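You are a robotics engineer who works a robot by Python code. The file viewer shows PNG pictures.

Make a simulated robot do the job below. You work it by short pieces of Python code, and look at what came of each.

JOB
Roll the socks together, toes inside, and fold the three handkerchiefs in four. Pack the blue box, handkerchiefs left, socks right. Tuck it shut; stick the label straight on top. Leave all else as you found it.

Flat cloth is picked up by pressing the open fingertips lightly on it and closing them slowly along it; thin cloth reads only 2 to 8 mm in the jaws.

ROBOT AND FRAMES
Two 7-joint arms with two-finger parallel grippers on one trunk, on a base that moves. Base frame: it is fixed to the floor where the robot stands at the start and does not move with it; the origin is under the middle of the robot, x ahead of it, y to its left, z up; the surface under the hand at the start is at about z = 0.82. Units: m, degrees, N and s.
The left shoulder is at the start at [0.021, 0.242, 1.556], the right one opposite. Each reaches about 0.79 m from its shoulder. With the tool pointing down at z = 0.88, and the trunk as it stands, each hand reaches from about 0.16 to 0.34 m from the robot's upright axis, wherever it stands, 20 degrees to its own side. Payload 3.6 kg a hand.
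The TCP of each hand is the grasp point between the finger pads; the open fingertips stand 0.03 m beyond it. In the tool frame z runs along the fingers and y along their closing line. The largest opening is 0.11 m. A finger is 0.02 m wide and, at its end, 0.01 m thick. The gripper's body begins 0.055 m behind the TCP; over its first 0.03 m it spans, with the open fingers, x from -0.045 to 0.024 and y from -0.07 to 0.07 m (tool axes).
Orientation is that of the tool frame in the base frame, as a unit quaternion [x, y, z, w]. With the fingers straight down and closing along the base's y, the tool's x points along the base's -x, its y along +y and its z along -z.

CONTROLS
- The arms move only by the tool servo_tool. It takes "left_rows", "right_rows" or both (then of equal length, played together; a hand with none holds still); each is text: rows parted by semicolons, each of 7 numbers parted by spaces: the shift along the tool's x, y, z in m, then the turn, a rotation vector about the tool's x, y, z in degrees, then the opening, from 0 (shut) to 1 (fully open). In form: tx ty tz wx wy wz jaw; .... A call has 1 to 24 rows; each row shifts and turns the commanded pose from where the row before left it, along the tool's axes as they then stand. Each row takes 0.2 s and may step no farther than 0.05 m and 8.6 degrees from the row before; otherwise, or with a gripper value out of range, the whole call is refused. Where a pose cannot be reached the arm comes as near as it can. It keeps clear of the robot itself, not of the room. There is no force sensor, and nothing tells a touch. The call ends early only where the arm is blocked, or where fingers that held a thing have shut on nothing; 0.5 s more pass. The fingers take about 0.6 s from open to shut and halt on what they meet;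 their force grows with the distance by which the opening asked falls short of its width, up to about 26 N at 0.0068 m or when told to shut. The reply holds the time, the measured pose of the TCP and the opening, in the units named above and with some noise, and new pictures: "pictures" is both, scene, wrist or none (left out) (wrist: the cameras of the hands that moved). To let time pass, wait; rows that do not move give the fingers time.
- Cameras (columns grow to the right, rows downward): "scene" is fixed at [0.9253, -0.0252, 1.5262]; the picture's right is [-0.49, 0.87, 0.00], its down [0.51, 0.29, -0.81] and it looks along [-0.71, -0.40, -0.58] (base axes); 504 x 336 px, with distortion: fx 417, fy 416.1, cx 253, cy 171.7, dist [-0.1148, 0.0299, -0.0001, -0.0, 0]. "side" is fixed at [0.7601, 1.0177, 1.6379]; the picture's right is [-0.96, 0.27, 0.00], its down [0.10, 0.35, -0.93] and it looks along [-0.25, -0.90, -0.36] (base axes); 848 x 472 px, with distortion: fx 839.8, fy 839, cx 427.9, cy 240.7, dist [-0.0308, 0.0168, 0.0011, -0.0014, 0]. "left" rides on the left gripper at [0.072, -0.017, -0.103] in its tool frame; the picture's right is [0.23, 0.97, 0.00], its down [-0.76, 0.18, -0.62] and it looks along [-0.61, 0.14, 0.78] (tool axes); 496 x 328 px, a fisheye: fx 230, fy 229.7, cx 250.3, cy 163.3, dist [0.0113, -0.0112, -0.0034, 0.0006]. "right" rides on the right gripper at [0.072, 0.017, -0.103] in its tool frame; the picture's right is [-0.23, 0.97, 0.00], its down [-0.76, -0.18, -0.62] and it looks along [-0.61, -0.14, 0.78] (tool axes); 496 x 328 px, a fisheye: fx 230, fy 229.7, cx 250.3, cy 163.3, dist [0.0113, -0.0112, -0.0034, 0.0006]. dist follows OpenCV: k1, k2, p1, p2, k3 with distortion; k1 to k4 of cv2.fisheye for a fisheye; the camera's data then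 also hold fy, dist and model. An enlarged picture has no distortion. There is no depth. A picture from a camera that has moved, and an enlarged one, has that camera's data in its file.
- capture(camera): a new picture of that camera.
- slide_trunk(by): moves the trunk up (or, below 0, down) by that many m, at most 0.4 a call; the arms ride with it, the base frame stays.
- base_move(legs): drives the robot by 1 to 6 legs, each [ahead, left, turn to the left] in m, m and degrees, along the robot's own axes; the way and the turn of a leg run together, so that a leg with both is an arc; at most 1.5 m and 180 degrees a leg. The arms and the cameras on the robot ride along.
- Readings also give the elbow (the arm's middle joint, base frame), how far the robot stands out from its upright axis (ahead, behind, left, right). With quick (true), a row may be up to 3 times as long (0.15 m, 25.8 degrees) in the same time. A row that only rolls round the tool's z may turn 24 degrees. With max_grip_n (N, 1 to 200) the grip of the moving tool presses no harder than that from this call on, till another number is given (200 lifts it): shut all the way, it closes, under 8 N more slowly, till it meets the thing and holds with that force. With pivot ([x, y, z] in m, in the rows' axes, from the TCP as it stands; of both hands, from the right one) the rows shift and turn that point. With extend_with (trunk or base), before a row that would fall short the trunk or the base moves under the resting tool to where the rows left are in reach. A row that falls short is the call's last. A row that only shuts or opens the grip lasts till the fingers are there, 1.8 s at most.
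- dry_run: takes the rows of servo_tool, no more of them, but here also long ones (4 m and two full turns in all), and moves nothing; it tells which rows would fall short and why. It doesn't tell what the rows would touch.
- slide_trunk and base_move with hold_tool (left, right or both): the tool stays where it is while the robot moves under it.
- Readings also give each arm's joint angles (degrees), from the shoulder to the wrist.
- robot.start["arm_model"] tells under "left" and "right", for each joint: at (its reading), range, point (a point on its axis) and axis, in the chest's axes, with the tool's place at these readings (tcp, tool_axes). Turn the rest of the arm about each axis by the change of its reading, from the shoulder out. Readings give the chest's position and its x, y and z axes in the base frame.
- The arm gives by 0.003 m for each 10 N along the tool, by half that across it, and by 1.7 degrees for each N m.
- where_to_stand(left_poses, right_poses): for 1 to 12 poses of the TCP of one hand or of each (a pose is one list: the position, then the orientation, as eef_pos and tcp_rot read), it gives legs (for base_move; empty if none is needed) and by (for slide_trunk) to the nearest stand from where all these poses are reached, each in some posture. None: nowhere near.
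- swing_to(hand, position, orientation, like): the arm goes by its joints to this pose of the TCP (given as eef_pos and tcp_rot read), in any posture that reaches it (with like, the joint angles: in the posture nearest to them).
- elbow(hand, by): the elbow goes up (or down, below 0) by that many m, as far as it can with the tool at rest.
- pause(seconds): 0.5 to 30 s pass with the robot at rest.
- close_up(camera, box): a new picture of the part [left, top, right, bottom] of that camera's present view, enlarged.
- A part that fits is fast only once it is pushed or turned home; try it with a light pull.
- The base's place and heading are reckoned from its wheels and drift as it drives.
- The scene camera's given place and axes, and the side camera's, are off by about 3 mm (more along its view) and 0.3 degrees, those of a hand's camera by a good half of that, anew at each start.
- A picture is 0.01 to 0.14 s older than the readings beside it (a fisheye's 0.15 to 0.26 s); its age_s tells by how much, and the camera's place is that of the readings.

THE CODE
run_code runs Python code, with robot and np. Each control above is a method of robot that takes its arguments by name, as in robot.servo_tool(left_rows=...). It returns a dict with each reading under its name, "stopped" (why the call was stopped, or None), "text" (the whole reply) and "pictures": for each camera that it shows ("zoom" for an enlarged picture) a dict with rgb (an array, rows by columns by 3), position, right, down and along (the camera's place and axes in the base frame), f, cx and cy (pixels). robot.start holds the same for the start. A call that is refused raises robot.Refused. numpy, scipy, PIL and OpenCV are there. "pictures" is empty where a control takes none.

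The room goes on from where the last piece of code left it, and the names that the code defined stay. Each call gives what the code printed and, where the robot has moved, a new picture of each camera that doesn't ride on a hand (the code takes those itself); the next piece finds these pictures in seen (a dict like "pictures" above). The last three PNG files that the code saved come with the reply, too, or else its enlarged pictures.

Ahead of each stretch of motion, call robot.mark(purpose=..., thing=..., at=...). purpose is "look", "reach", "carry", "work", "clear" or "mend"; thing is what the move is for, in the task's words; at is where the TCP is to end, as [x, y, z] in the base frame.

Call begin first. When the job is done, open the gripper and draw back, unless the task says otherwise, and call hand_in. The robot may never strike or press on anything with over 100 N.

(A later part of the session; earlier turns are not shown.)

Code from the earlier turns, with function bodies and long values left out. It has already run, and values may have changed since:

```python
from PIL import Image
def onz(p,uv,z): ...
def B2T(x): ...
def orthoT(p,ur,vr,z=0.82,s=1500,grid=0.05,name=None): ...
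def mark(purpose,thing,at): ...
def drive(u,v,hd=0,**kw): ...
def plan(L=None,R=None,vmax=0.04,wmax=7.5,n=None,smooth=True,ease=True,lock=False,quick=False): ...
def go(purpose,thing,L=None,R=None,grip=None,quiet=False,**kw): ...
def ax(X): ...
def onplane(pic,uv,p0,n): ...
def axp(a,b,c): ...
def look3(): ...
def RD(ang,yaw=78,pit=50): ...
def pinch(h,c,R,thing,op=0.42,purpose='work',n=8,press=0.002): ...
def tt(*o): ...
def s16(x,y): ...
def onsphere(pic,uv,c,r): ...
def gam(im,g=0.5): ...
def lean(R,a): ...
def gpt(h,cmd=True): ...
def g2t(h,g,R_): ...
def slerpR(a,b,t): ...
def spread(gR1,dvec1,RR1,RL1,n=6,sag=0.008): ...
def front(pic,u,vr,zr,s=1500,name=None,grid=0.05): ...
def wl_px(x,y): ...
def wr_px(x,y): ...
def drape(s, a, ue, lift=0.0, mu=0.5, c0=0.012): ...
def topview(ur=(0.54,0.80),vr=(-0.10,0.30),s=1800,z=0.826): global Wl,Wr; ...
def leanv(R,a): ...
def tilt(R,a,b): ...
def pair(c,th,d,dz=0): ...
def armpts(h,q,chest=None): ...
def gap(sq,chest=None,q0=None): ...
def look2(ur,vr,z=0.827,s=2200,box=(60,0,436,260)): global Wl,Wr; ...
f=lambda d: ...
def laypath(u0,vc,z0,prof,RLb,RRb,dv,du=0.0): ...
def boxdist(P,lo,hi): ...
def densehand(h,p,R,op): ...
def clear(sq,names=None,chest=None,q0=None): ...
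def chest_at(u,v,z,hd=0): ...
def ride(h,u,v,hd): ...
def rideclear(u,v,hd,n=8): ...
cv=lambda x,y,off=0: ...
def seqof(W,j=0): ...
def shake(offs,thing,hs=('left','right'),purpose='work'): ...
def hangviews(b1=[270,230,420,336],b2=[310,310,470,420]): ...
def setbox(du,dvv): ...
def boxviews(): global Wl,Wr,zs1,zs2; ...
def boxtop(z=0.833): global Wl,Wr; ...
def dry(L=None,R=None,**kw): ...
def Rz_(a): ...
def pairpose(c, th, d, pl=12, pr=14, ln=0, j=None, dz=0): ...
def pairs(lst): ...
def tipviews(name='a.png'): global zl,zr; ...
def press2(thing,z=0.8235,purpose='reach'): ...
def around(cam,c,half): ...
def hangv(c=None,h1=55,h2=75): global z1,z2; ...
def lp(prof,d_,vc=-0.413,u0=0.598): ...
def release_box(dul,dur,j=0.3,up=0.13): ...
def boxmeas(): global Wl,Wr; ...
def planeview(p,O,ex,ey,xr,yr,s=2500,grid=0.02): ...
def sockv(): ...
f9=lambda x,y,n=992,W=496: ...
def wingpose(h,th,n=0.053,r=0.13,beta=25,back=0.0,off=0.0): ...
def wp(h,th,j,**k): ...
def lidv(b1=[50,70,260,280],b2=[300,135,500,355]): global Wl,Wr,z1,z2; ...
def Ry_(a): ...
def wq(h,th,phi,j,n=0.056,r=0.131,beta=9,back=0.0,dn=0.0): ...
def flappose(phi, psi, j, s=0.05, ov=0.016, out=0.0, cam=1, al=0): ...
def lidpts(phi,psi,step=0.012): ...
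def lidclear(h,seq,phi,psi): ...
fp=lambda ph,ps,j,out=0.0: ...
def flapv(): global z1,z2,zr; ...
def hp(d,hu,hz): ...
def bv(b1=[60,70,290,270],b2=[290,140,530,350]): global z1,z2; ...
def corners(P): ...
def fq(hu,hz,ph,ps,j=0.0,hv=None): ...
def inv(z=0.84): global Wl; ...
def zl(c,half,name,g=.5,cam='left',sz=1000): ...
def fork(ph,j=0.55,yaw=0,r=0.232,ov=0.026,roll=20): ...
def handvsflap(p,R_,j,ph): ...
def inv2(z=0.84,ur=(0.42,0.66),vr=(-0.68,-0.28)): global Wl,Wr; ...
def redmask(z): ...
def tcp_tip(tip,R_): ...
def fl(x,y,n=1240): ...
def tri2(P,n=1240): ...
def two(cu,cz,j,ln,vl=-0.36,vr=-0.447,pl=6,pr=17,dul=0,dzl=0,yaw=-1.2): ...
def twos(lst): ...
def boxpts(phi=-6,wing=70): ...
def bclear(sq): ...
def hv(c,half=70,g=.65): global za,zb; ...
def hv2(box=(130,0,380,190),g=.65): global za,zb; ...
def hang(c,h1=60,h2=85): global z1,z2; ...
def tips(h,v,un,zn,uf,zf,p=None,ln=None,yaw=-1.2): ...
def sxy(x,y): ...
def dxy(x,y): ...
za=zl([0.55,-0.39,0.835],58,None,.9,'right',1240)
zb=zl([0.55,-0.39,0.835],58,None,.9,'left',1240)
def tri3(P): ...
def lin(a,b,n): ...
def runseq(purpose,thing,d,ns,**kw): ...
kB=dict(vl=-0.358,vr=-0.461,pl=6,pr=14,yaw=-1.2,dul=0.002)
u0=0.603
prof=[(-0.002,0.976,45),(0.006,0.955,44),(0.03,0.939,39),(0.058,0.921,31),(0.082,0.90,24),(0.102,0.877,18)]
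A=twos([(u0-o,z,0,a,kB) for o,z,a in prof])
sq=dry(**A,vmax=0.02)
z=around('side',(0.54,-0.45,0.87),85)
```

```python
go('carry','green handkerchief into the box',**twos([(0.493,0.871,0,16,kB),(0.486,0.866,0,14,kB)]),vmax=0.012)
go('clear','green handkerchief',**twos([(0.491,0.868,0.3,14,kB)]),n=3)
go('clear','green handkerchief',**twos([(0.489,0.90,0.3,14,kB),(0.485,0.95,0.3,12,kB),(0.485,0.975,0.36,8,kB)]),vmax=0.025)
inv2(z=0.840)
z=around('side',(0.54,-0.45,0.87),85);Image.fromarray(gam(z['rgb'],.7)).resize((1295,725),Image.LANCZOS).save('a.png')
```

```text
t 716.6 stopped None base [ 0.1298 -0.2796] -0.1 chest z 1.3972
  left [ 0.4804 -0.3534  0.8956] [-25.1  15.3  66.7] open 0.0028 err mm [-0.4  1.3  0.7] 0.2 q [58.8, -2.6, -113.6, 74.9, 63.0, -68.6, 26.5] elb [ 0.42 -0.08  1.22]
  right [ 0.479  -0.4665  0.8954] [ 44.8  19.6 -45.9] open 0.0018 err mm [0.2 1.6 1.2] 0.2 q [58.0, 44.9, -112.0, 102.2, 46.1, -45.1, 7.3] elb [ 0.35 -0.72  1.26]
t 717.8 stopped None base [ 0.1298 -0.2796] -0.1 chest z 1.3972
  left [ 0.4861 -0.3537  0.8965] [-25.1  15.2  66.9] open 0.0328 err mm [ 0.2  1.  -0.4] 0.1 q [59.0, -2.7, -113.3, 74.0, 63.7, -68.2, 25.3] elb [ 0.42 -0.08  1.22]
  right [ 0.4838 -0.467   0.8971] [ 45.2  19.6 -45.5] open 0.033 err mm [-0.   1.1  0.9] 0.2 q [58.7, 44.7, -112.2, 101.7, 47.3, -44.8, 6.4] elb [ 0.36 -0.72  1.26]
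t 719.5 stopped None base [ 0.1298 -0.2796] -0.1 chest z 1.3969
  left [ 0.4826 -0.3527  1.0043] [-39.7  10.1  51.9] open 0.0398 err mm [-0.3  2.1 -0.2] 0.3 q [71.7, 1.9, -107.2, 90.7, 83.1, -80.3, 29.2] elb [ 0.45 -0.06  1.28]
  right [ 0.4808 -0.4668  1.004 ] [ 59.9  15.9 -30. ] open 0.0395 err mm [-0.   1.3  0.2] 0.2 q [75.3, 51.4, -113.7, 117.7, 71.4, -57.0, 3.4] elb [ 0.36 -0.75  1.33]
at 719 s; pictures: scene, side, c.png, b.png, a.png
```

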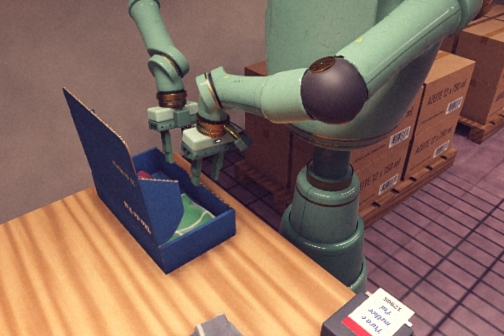

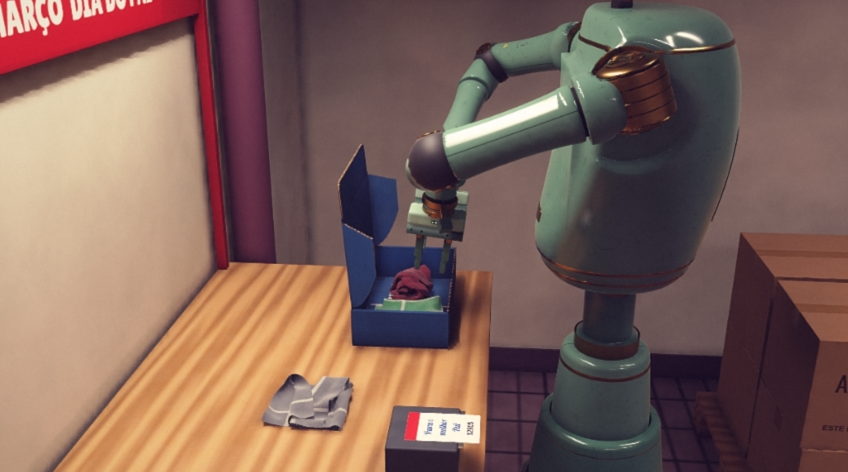

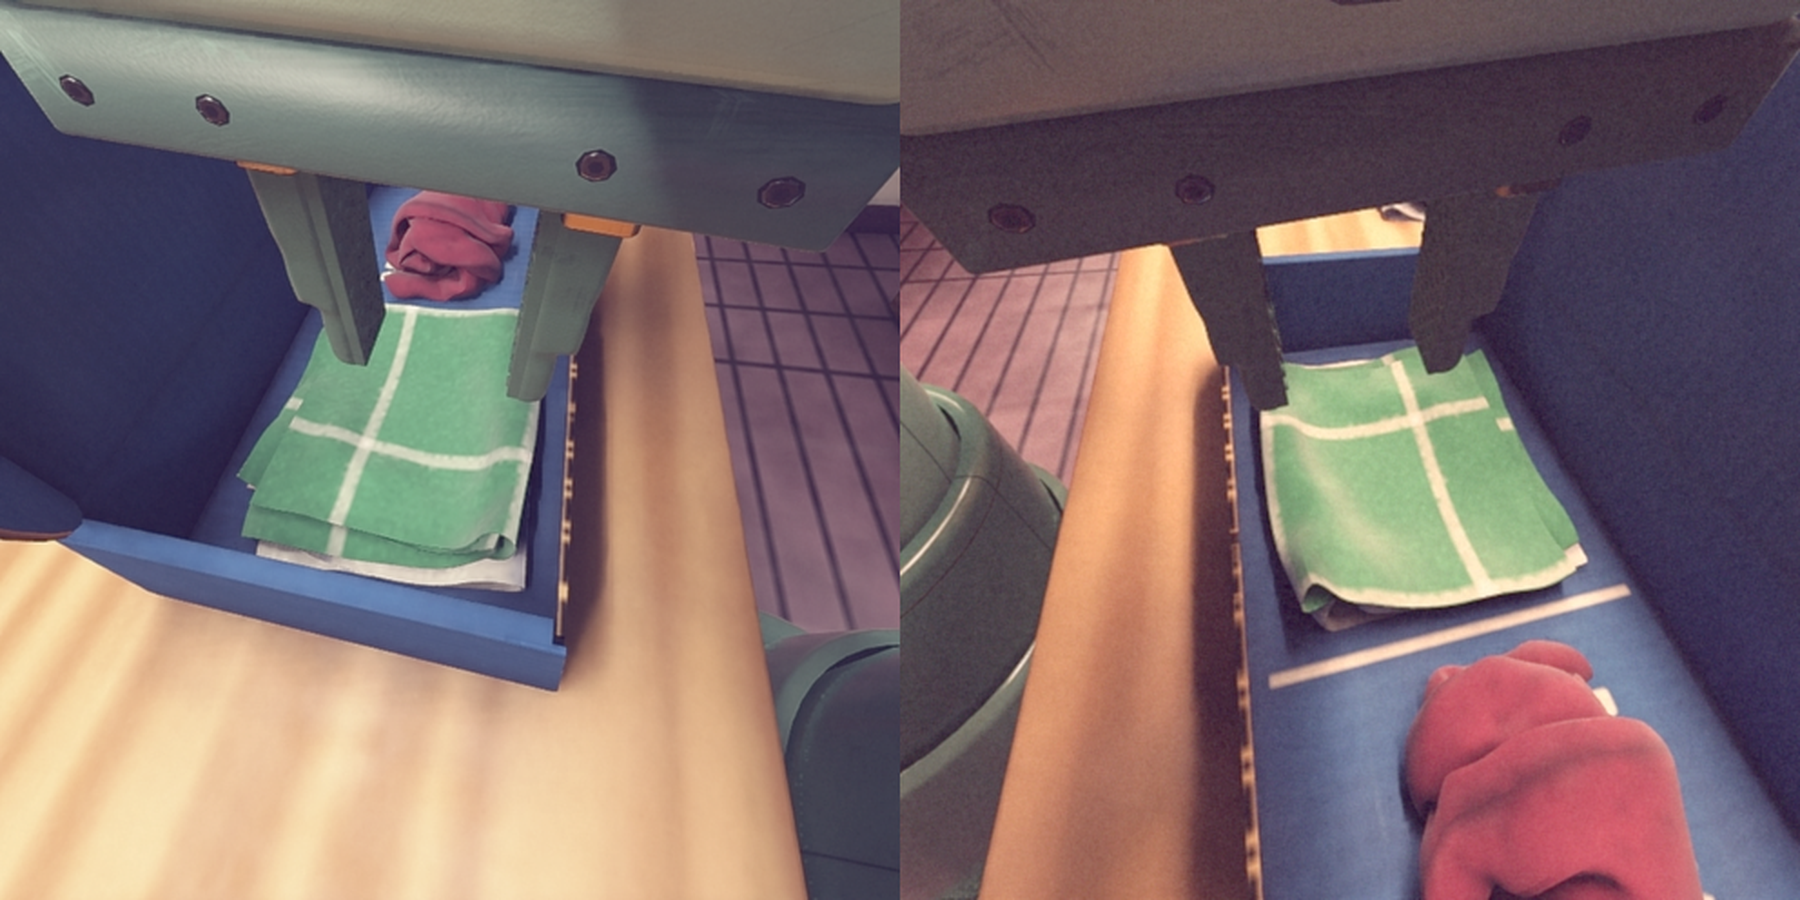

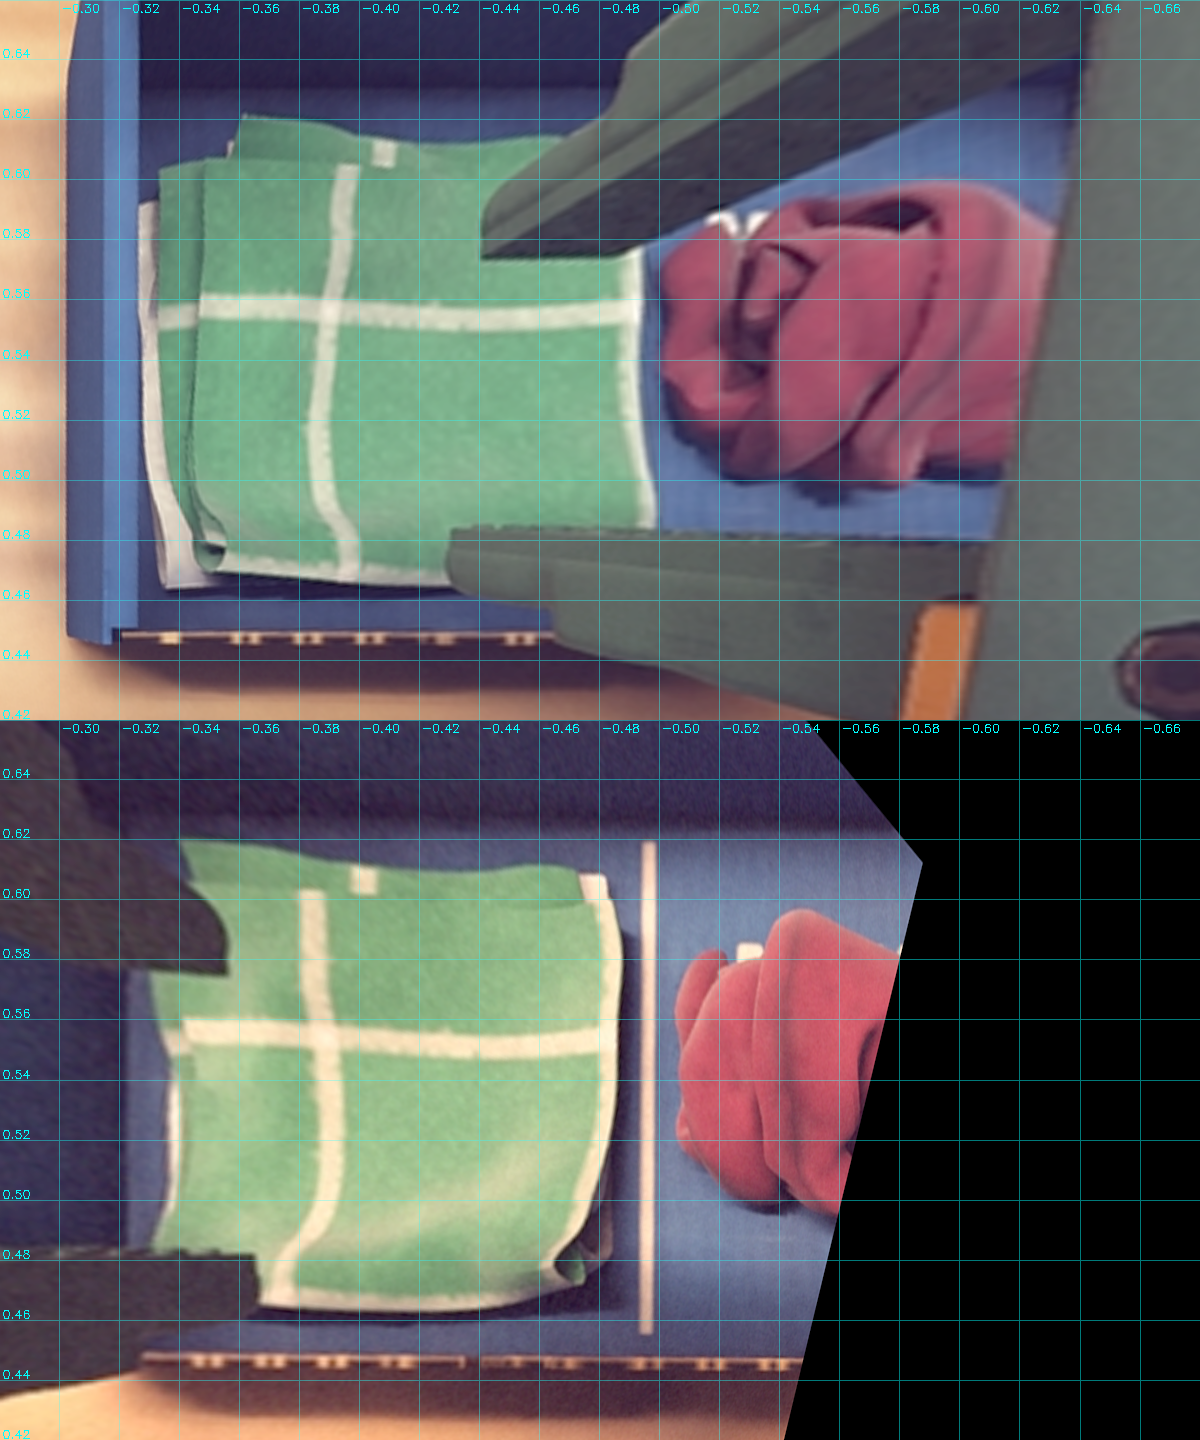

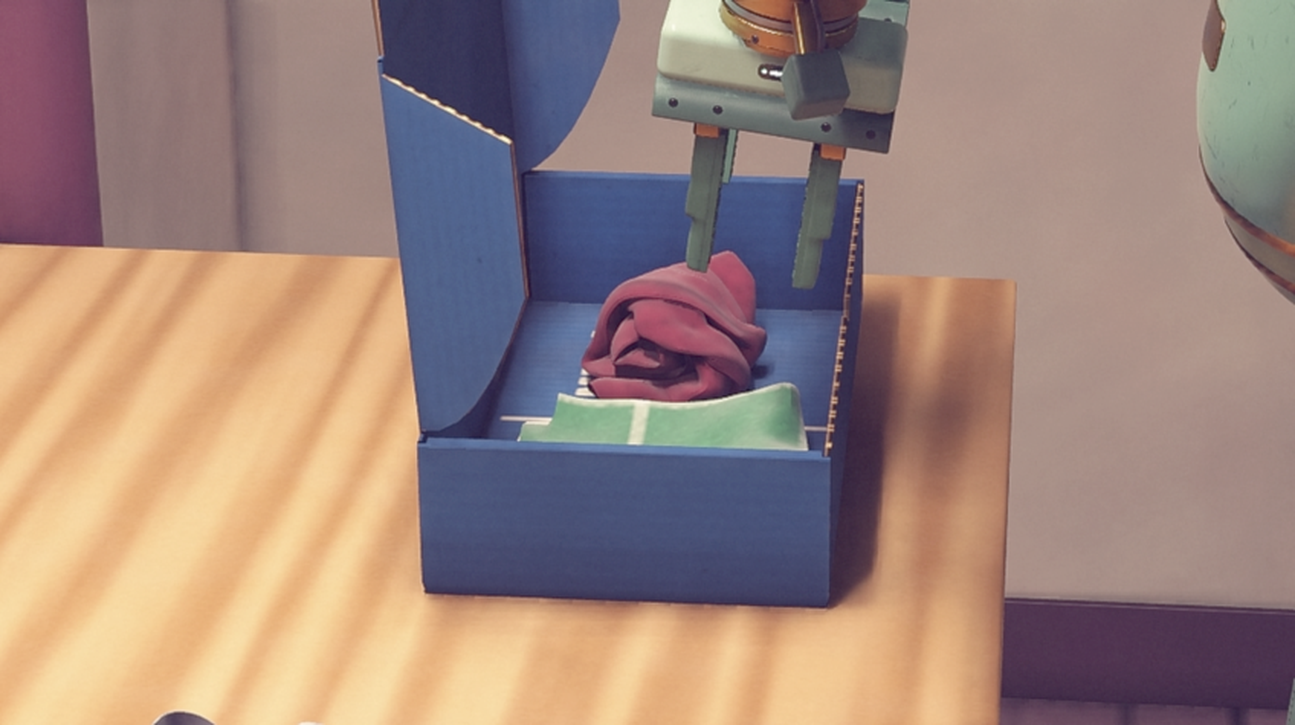

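```python
mark('reach','grey handkerchief',(0.49,-0.165,1.0))
drive(0.135,-0.09)
kG=dict(vl=-0.02,vr=-0.11,pl=4,pr=14,yaw=-1.2)
go('reach','grey handkerchief',**twos([(0.545,0.965,0.42,4,dict(kG,vl=-0.06,vr=-0.16)),(0.605,0.90,0.42,3,kG)]),vmax=0.035)
look2((0.58,0.80),(-0.18,0.04),z=0.832,s=3500)
hang((0.68,-0.07,0.84),45,70)
```

```text
t 721.5 stopped None base [ 0.1375 -0.0869] 0.3 chest z 1.3972
  left [ 0.4862 -0.1604  1.0047] [-40.4  10.1  51.3] open 0.0398 err mm [0. 0. 0.] 0.0 q [71.8, 1.7, -107.2, 90.6, 83.2, -80.3, 29.3] elb [0.46 0.14 1.28]
  right [ 0.4846 -0.2738  1.0048] [ 59.1  15.9 -30.8] open 0.0395 err mm [0. 0. 0.] 0.0 q [75.4, 51.4, -113.7, 117.8, 71.5, -57.1, 3.4] elb [ 0.37 -0.56  1.33]
t 723.5 stopped None base [ 0.1375 -0.0874] 0.2 chest z 1.3973
  left [ 0.6034 -0.0181  0.9305] [-53.    5.   38.6] open 0.0458 err mm [-0.1 -0.2  0.6] 0.3 q [65.3, 14.1, -102.4, 66.8, 90.5, -69.1, -12.3] elb [0.44 0.2  1.25]
  right [ 0.6026 -0.1178  0.9296] [ 79.   14.5 -10.3] open 0.0455 err mm [-0.7 -0.6  0.5] 0.5 q [65.8, 11.7, -104.8, 64.1, 95.5, -56.8, -18.3] elb [ 0.44 -0.37  1.26]
at 723 s; pictures: scene, side, b.png, a.png, c.png
```

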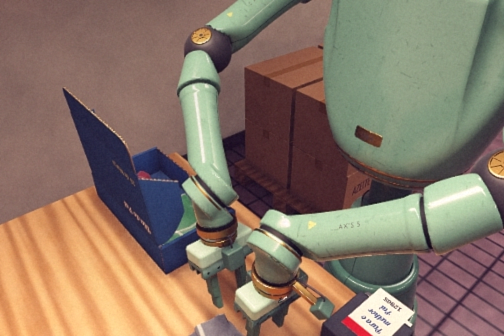

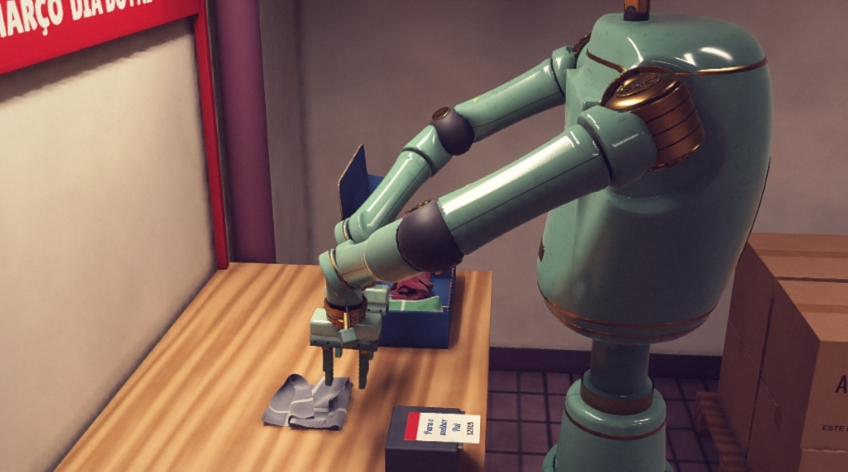

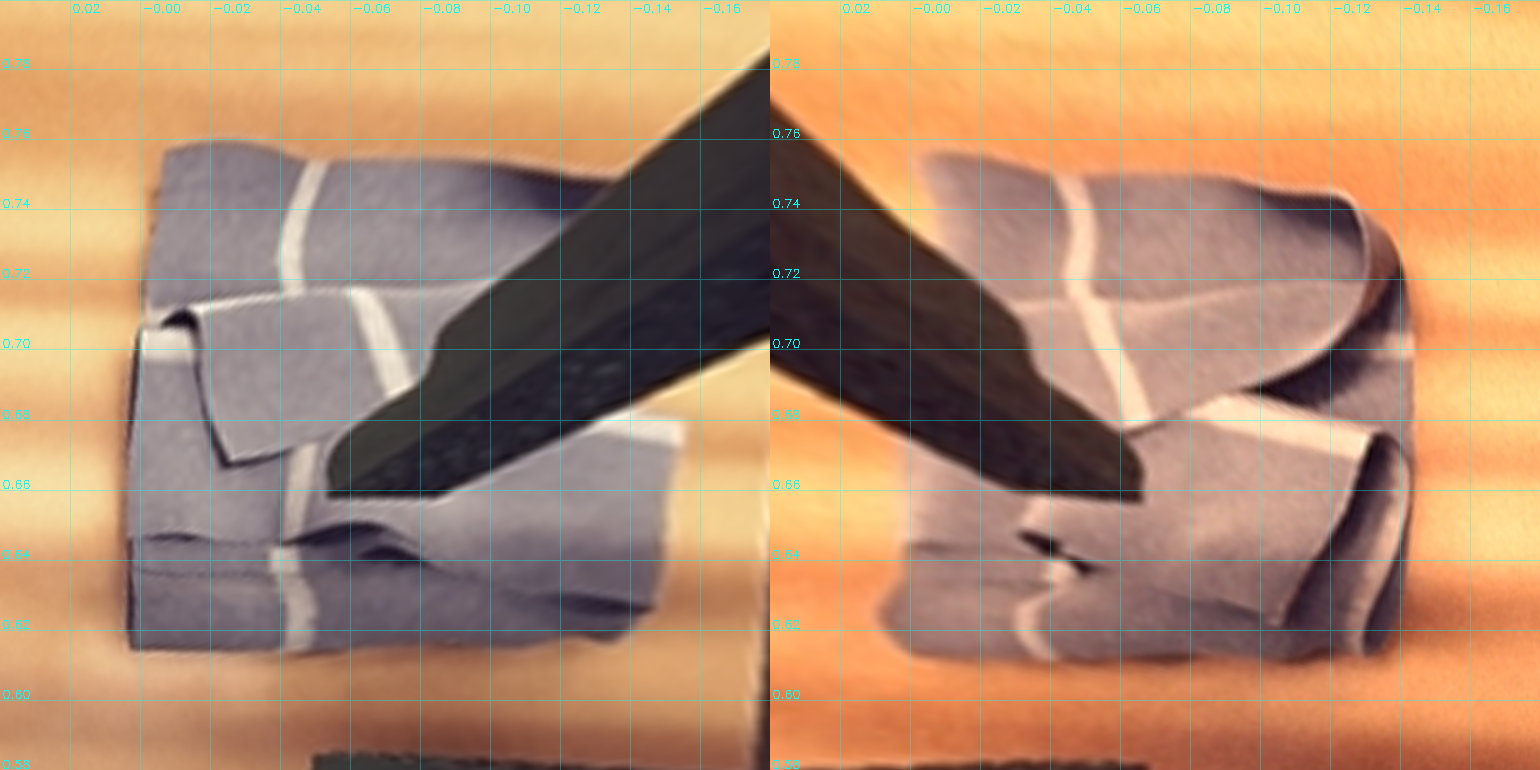

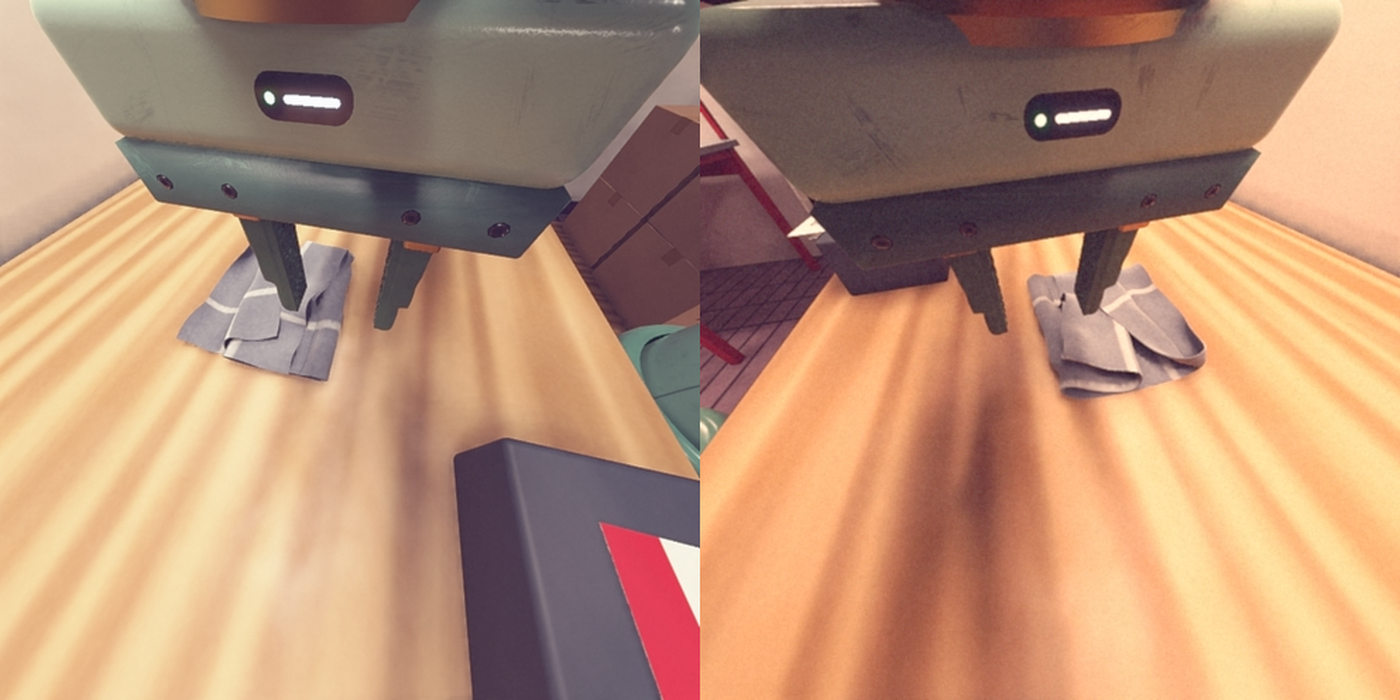

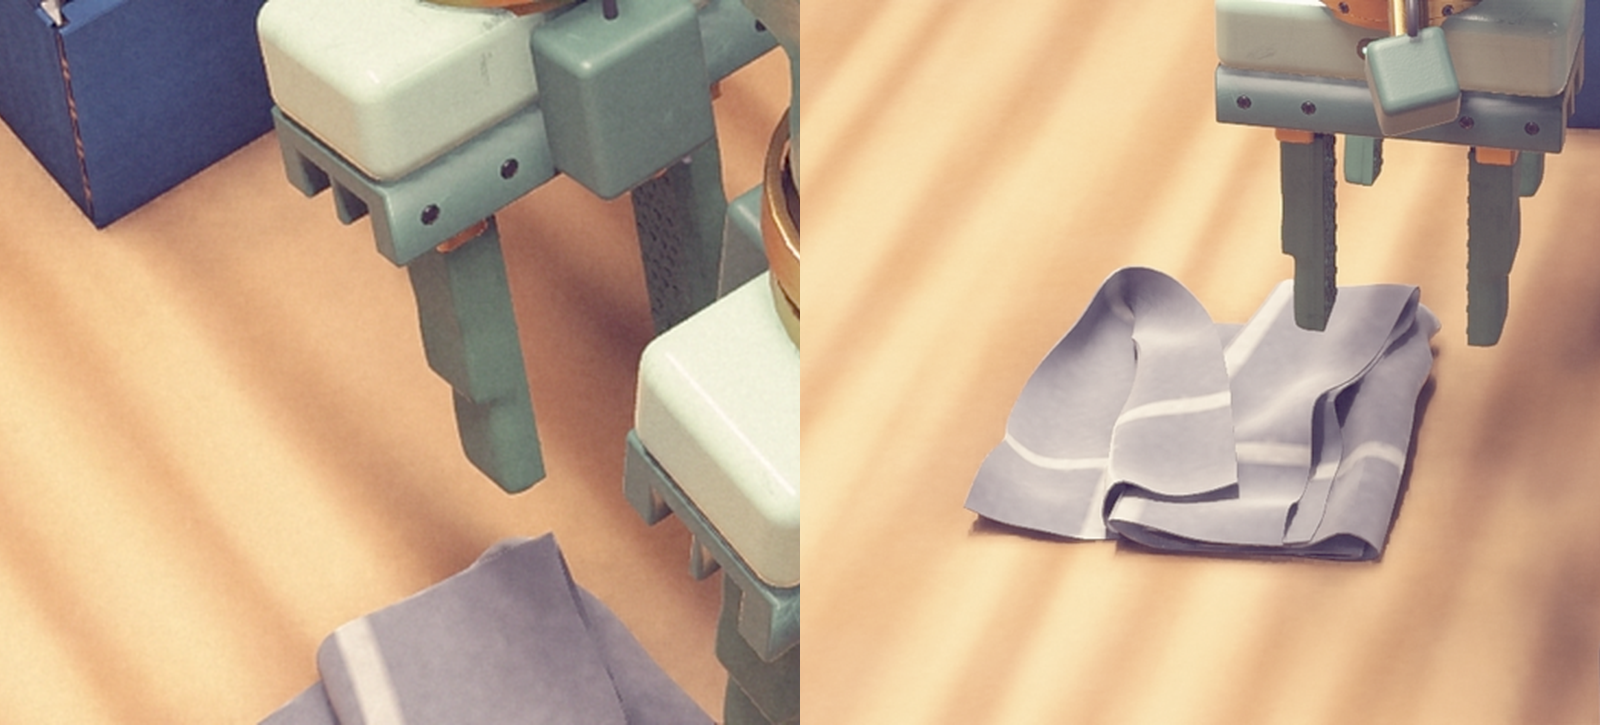

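```python
zR=zl((0.645,-0.11,0.835),30,'a.png',g=.8,cam='right')
zL=zl((0.645,-0.03,0.835),30,'b.png',g=.8,cam='left')
zS=zl((0.645,-0.07,0.835),40,'c.png',g=.9,cam='side',sz=1200)
print(zR['rgb'].shape,zS['rgb'].shape)
```

```text
(496, 496, 3) (475, 848, 3)
at 723 s; pictures: a.png, b.png, c.png
```

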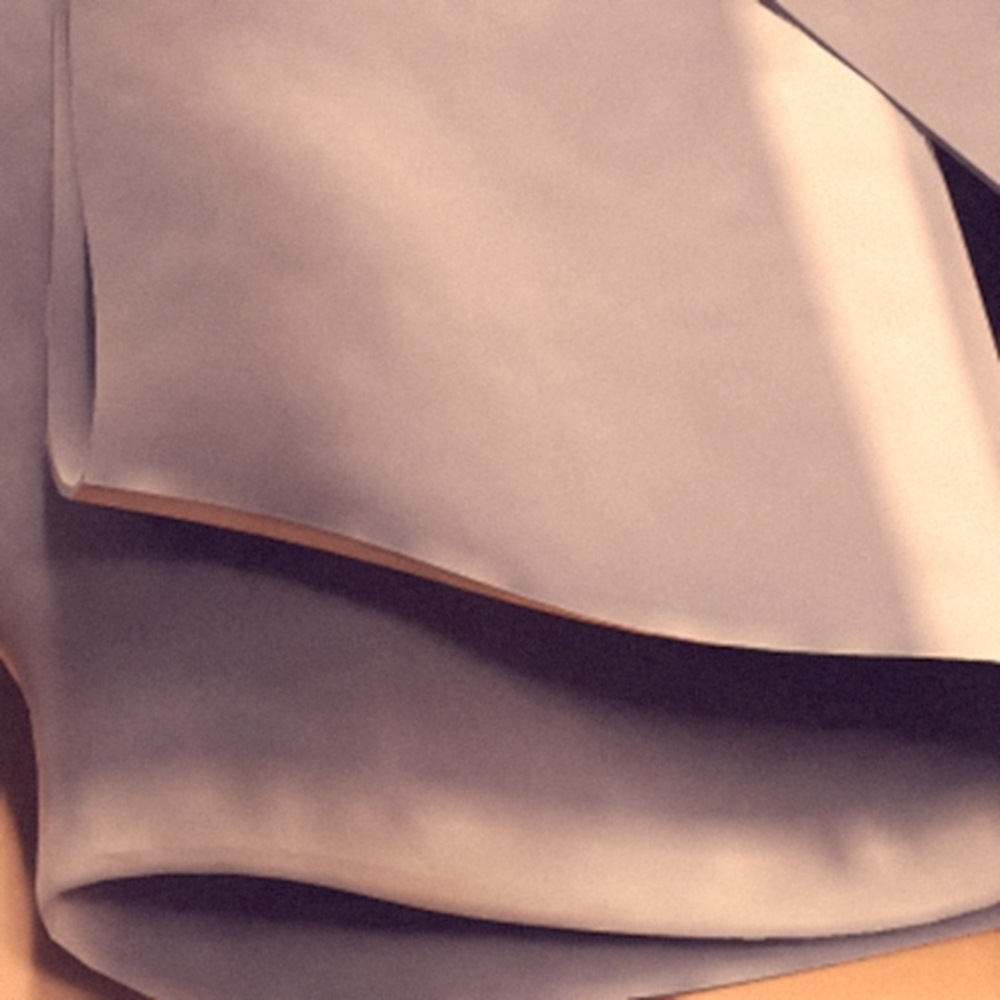

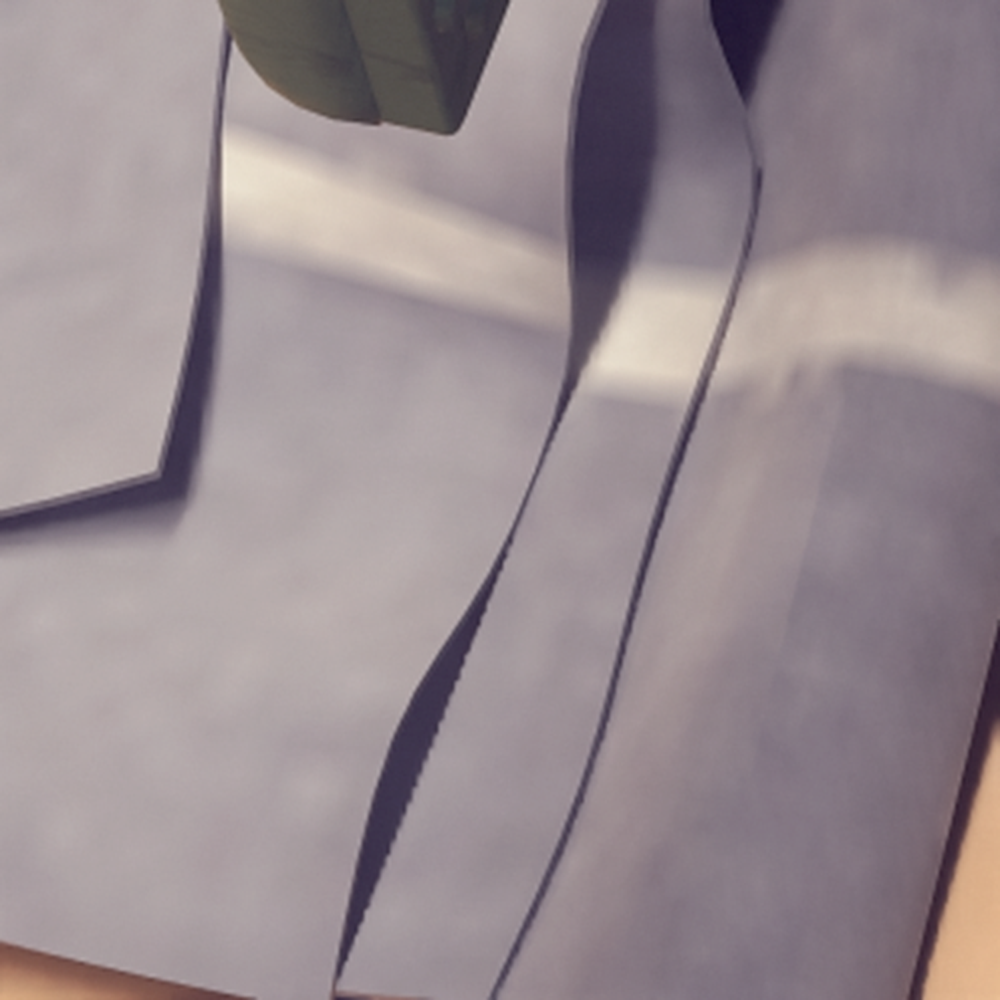

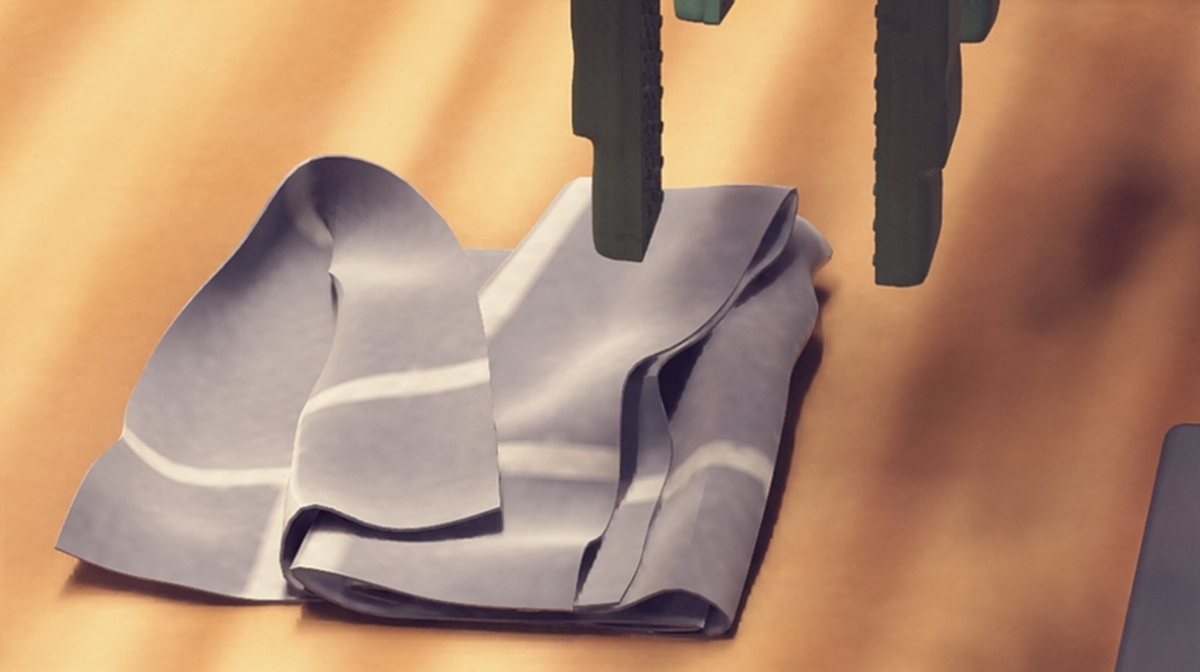

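```python
sp=lambda x,y: np.array([x*848/1200,y*848/1200])
for k,(a,b) in dict(flapc=((62,490),(797,190)),foldc=((42,900),(832,256))).items():
    X,e=tt((zR,fl(*a,1000)),(zS,sp(*b)));print(k,np.round(X,4),e)
for k,(a,b) in dict(flapl=((495,997),(620,603)),str=((715,340),(658,488)),top=((850,300),(730,455))).items():
    X,e=tt((zL,fl(*a,1000)),(zS,sp(*b)));print(k,np.round(X,4),e)
for z in (0.84,0.845,0.85): print(z,[np.round(B2T(onz(zR,fl(*p,1000),z)),3) for p in [(62,490),(50,300),(52,50),(42,900),(30,700),(0,650),(200,850)]])
```

```text
flapc [ 0.6137 -0.1149  0.8476] [0.0037, 0.0037]
foldc [ 0.6092 -0.1263  0.8243] [0.0044, 0.0044]
flapl [ 0.6359 -0.0047  0.8142] [0.006, 0.006]
str [ 0.6364 -0.0528  0.8107] [0.0055, 0.0055]
top [ 0.6232 -0.0532  0.8193] [0.008, 0.008]
0.84 [array([ 0.619, -0.11 ,  0.84 ]), array([ 0.623, -0.097,  0.84 ]), array([ 0.629, -0.077,  0.84 ]), array([ 0.611, -0.133,  0.84 ]), array([ 0.613, -0.122,  0.84 ]), array([ 0.613, -0.119,  0.84 ]), array([ 0.62 , -0.132,  0.84 ])]
0.845 [array([ 0.618, -0.113,  0.845]), array([ 0.621, -0.1  ,  0.845]), array([ 0.627, -0.081,  0.845]), array([ 0.61 , -0.135,  0.845]), array([ 0.612, -0.125,  0.845]), array([ 0.612, -0.121,  0.845]), array([ 0.619, -0.135,  0.845])]
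0.85 [array([ 0.617, -0.116,  0.85 ]), array([ 0.62 , -0.103,  0.85 ]), array([ 0.626, -0.085,  0.85 ]), array([ 0.609, -0.138,  0.85 ]), array([ 0.611, -0.127,  0.85 ]), array([ 0.611, -0.124,  0.85 ]), array([ 0.618, -0.137,  0.85 ])]
at 723 s; pictures: none, as the robot has not moved
```

```python
vl,vr=-0.02,-0.113
wl=[tips('left',vl,0.587,0.858,0.633,0.860),tips('left',vl,0.587,0.846,0.633,0.848),tips('left',vl,0.588,0.836,0.634,0.838)]
wr=[tips('right',vr,0.556,0.862,0.600,0.864),tips('right',vr,0.556,0.8445,0.600,0.8465),tips('right',vr,0.589,0.839,0.635,0.841)]
sq=plan(L=wl,R=wr);print(gap(sq))
```

```text
gaps arm-arm, arm-hand, hand-hand [0.04  0.043 0.027] [0 0 0]
[[0.04   0.0427 0.0266]
 [0.0427 0.0429 0.0323]
 [0.047  0.0462 0.0312]
 [0.0447 0.0447 0.0351]
 [0.0429 0.0446 0.0308]]
at 723 s; pictures: none, as the robot has not moved
```

```python
runseq('reach','grey handkerchief fold edge',dict(left=wl,right=wr),[3,2,4])
zR=zl((0.625,-0.11,0.835),45,'a.png',g=.8,cam='right')
zL=zl((0.625,-0.03,0.835),45,'b.png',g=.8,cam='left')
zS=zl((0.645,-0.07,0.835),45,'c.png',g=.9,cam='side',sz=1200)
```

```text
t 725.8 stopped None base [ 0.1375 -0.0874] 0.2 chest z 1.3975
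  left [ 0.6101 -0.0189  0.8675] [-62.3   4.6  29.2] open 0.0458 err mm [ 0.4 -1.  -0.1] 0.3 q [57.4, 5.6, -99.9, 45.5, 90.3, -62.6, -26.9] elb [0.42 0.15 1.22]
  right [ 0.6092 -0.1207  0.8714] [ 78.8  14.4 -10.5] open 0.0455 err mm [-1.4 -0.5 -0.1] 0.2 q [58.1, 4.6, -102.6, 45.1, 98.0, -52.2, -33.1] elb [ 0.42 -0.33  1.22]
at 726 s; pictures: scene, side, a.png, b.png, c.png
```

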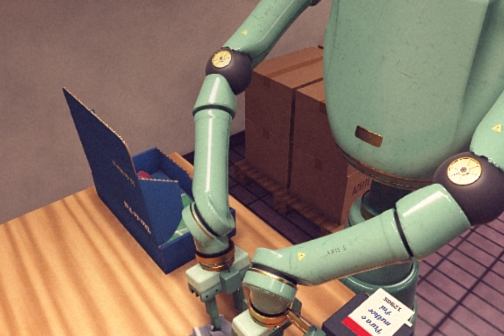

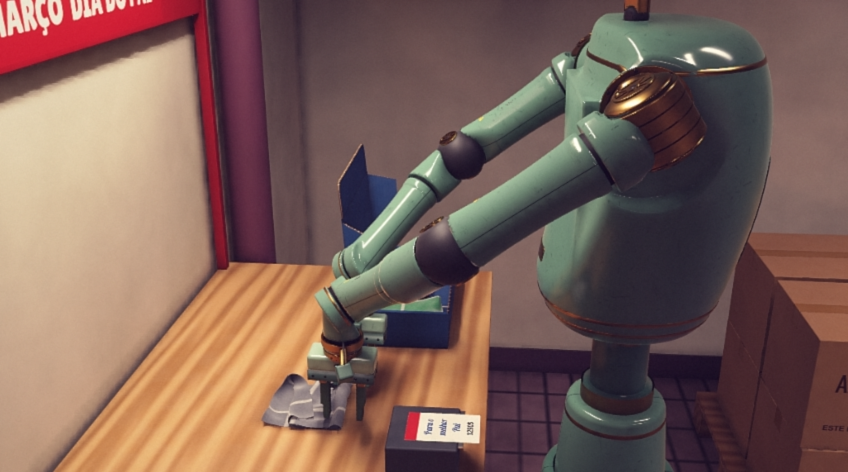

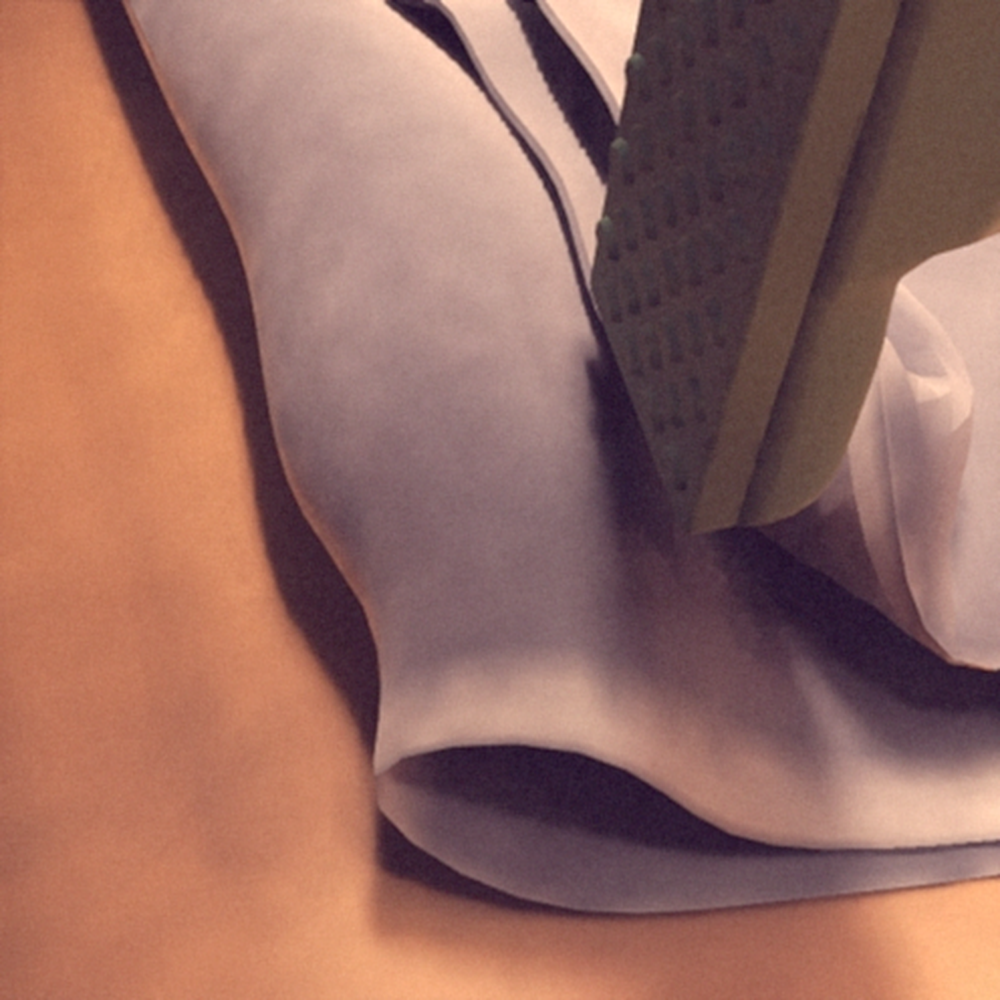

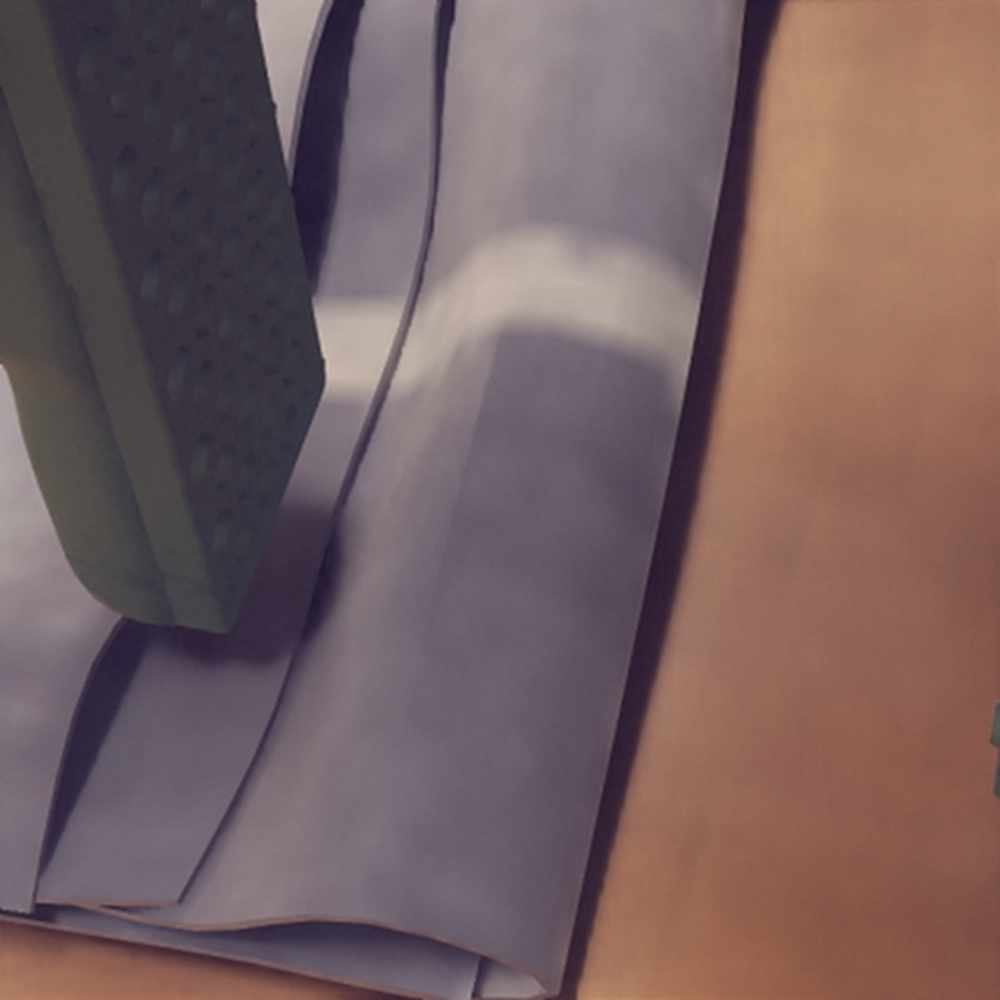

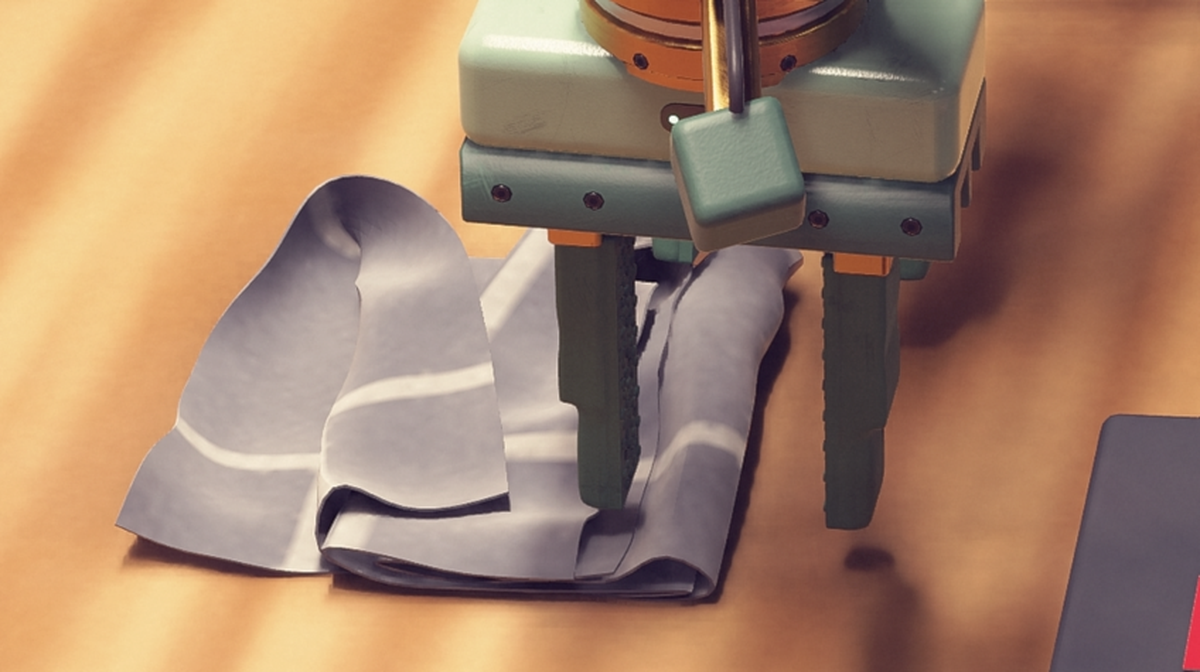

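```python
for z in (0.828,0.831): print(z,[np.round(B2T(onz(zL,fl(*p,1000),z)),4) for p in [(180,903),(265,740),(320,570),(375,420),(555,985),(650,560)]])
print('tip',[np.round(B2T(onz(zL,fl(*p,1000),0.8385)),4) for p in [(225,632),(322,385)]])
```

```text
0.828 [array([ 0.6384, -0.0002,  0.828 ]), array([ 0.6368, -0.012 ,  0.828 ]), array([ 0.6372, -0.0252,  0.828 ]), array([ 0.6372, -0.0382,  0.828 ]), array([0.6147, 0.0005, 0.828 ]), array([ 0.6155, -0.0301,  0.828 ])]
0.831 [array([0.6374, 0.0011, 0.831 ]), array([ 0.6358, -0.0104,  0.831 ]), array([ 0.6362, -0.0233,  0.831 ]), array([ 0.6362, -0.036 ,  0.831 ]), array([0.6142, 0.0018, 0.831 ]), array([ 0.615 , -0.0281,  0.831 ])]
tip [array([ 0.6381, -0.0131,  0.8385]), array([ 0.638 , -0.0327,  0.8385])]
at 726 s; pictures: none, as the robot has not moved
```

```python
wl=[tips('left',vl,0.592,0.8217,0.632,0.8245),tips('left',vl,0.612,0.8222,0.632,0.8240,ln=4),tips('left',vl,0.631,0.8228,0.631,0.8228,ln=4)]
wr=[tips('right',vr,0.590,0.8217,0.635,0.8240),tips('right',vr,0.612,0.8222,0.635,0.8236,ln=3),tips('right',vr,0.634,0.8228,0.634,0.8228,ln=3)]
runseq('reach','grey handkerchief fold edge',dict(left=wl,right=wr),[2,4,4])
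zR=zl((0.625,-0.11,0.835),55,'a.png',g=.8,cam='right')
zL=zl((0.625,-0.03,0.835),55,'b.png',g=.8,cam='left')
zS=zl((0.645,-0.07,0.835),45,'c.png',g=.9,cam='side',sz=1200)
```

```text
t 728.2 stopped None base [ 0.1375 -0.0874] 0.2 chest z 1.3974
  left [ 0.6282 -0.0191  0.8561] [-46.1   5.7  45.3] open 0.0056 err mm [-0.7 -1.2  2.7] 0.1 q [55.3, -0.4, -97.1, 31.7, 91.0, -59.5, -36.7] elb [0.42 0.12 1.21]
  right [ 0.6304 -0.1204  0.8559] [ 77.8  14.6 -11.5] open 0.0048 err mm [-1.9 -0.2  1.6] 0.4 q [53.9, -7.9, -93.9, 16.5, 105.2, -54.0, -54.7] elb [ 0.4  -0.26  1.21]
at 728 s; pictures: scene, side, a.png, b.png, c.png
```

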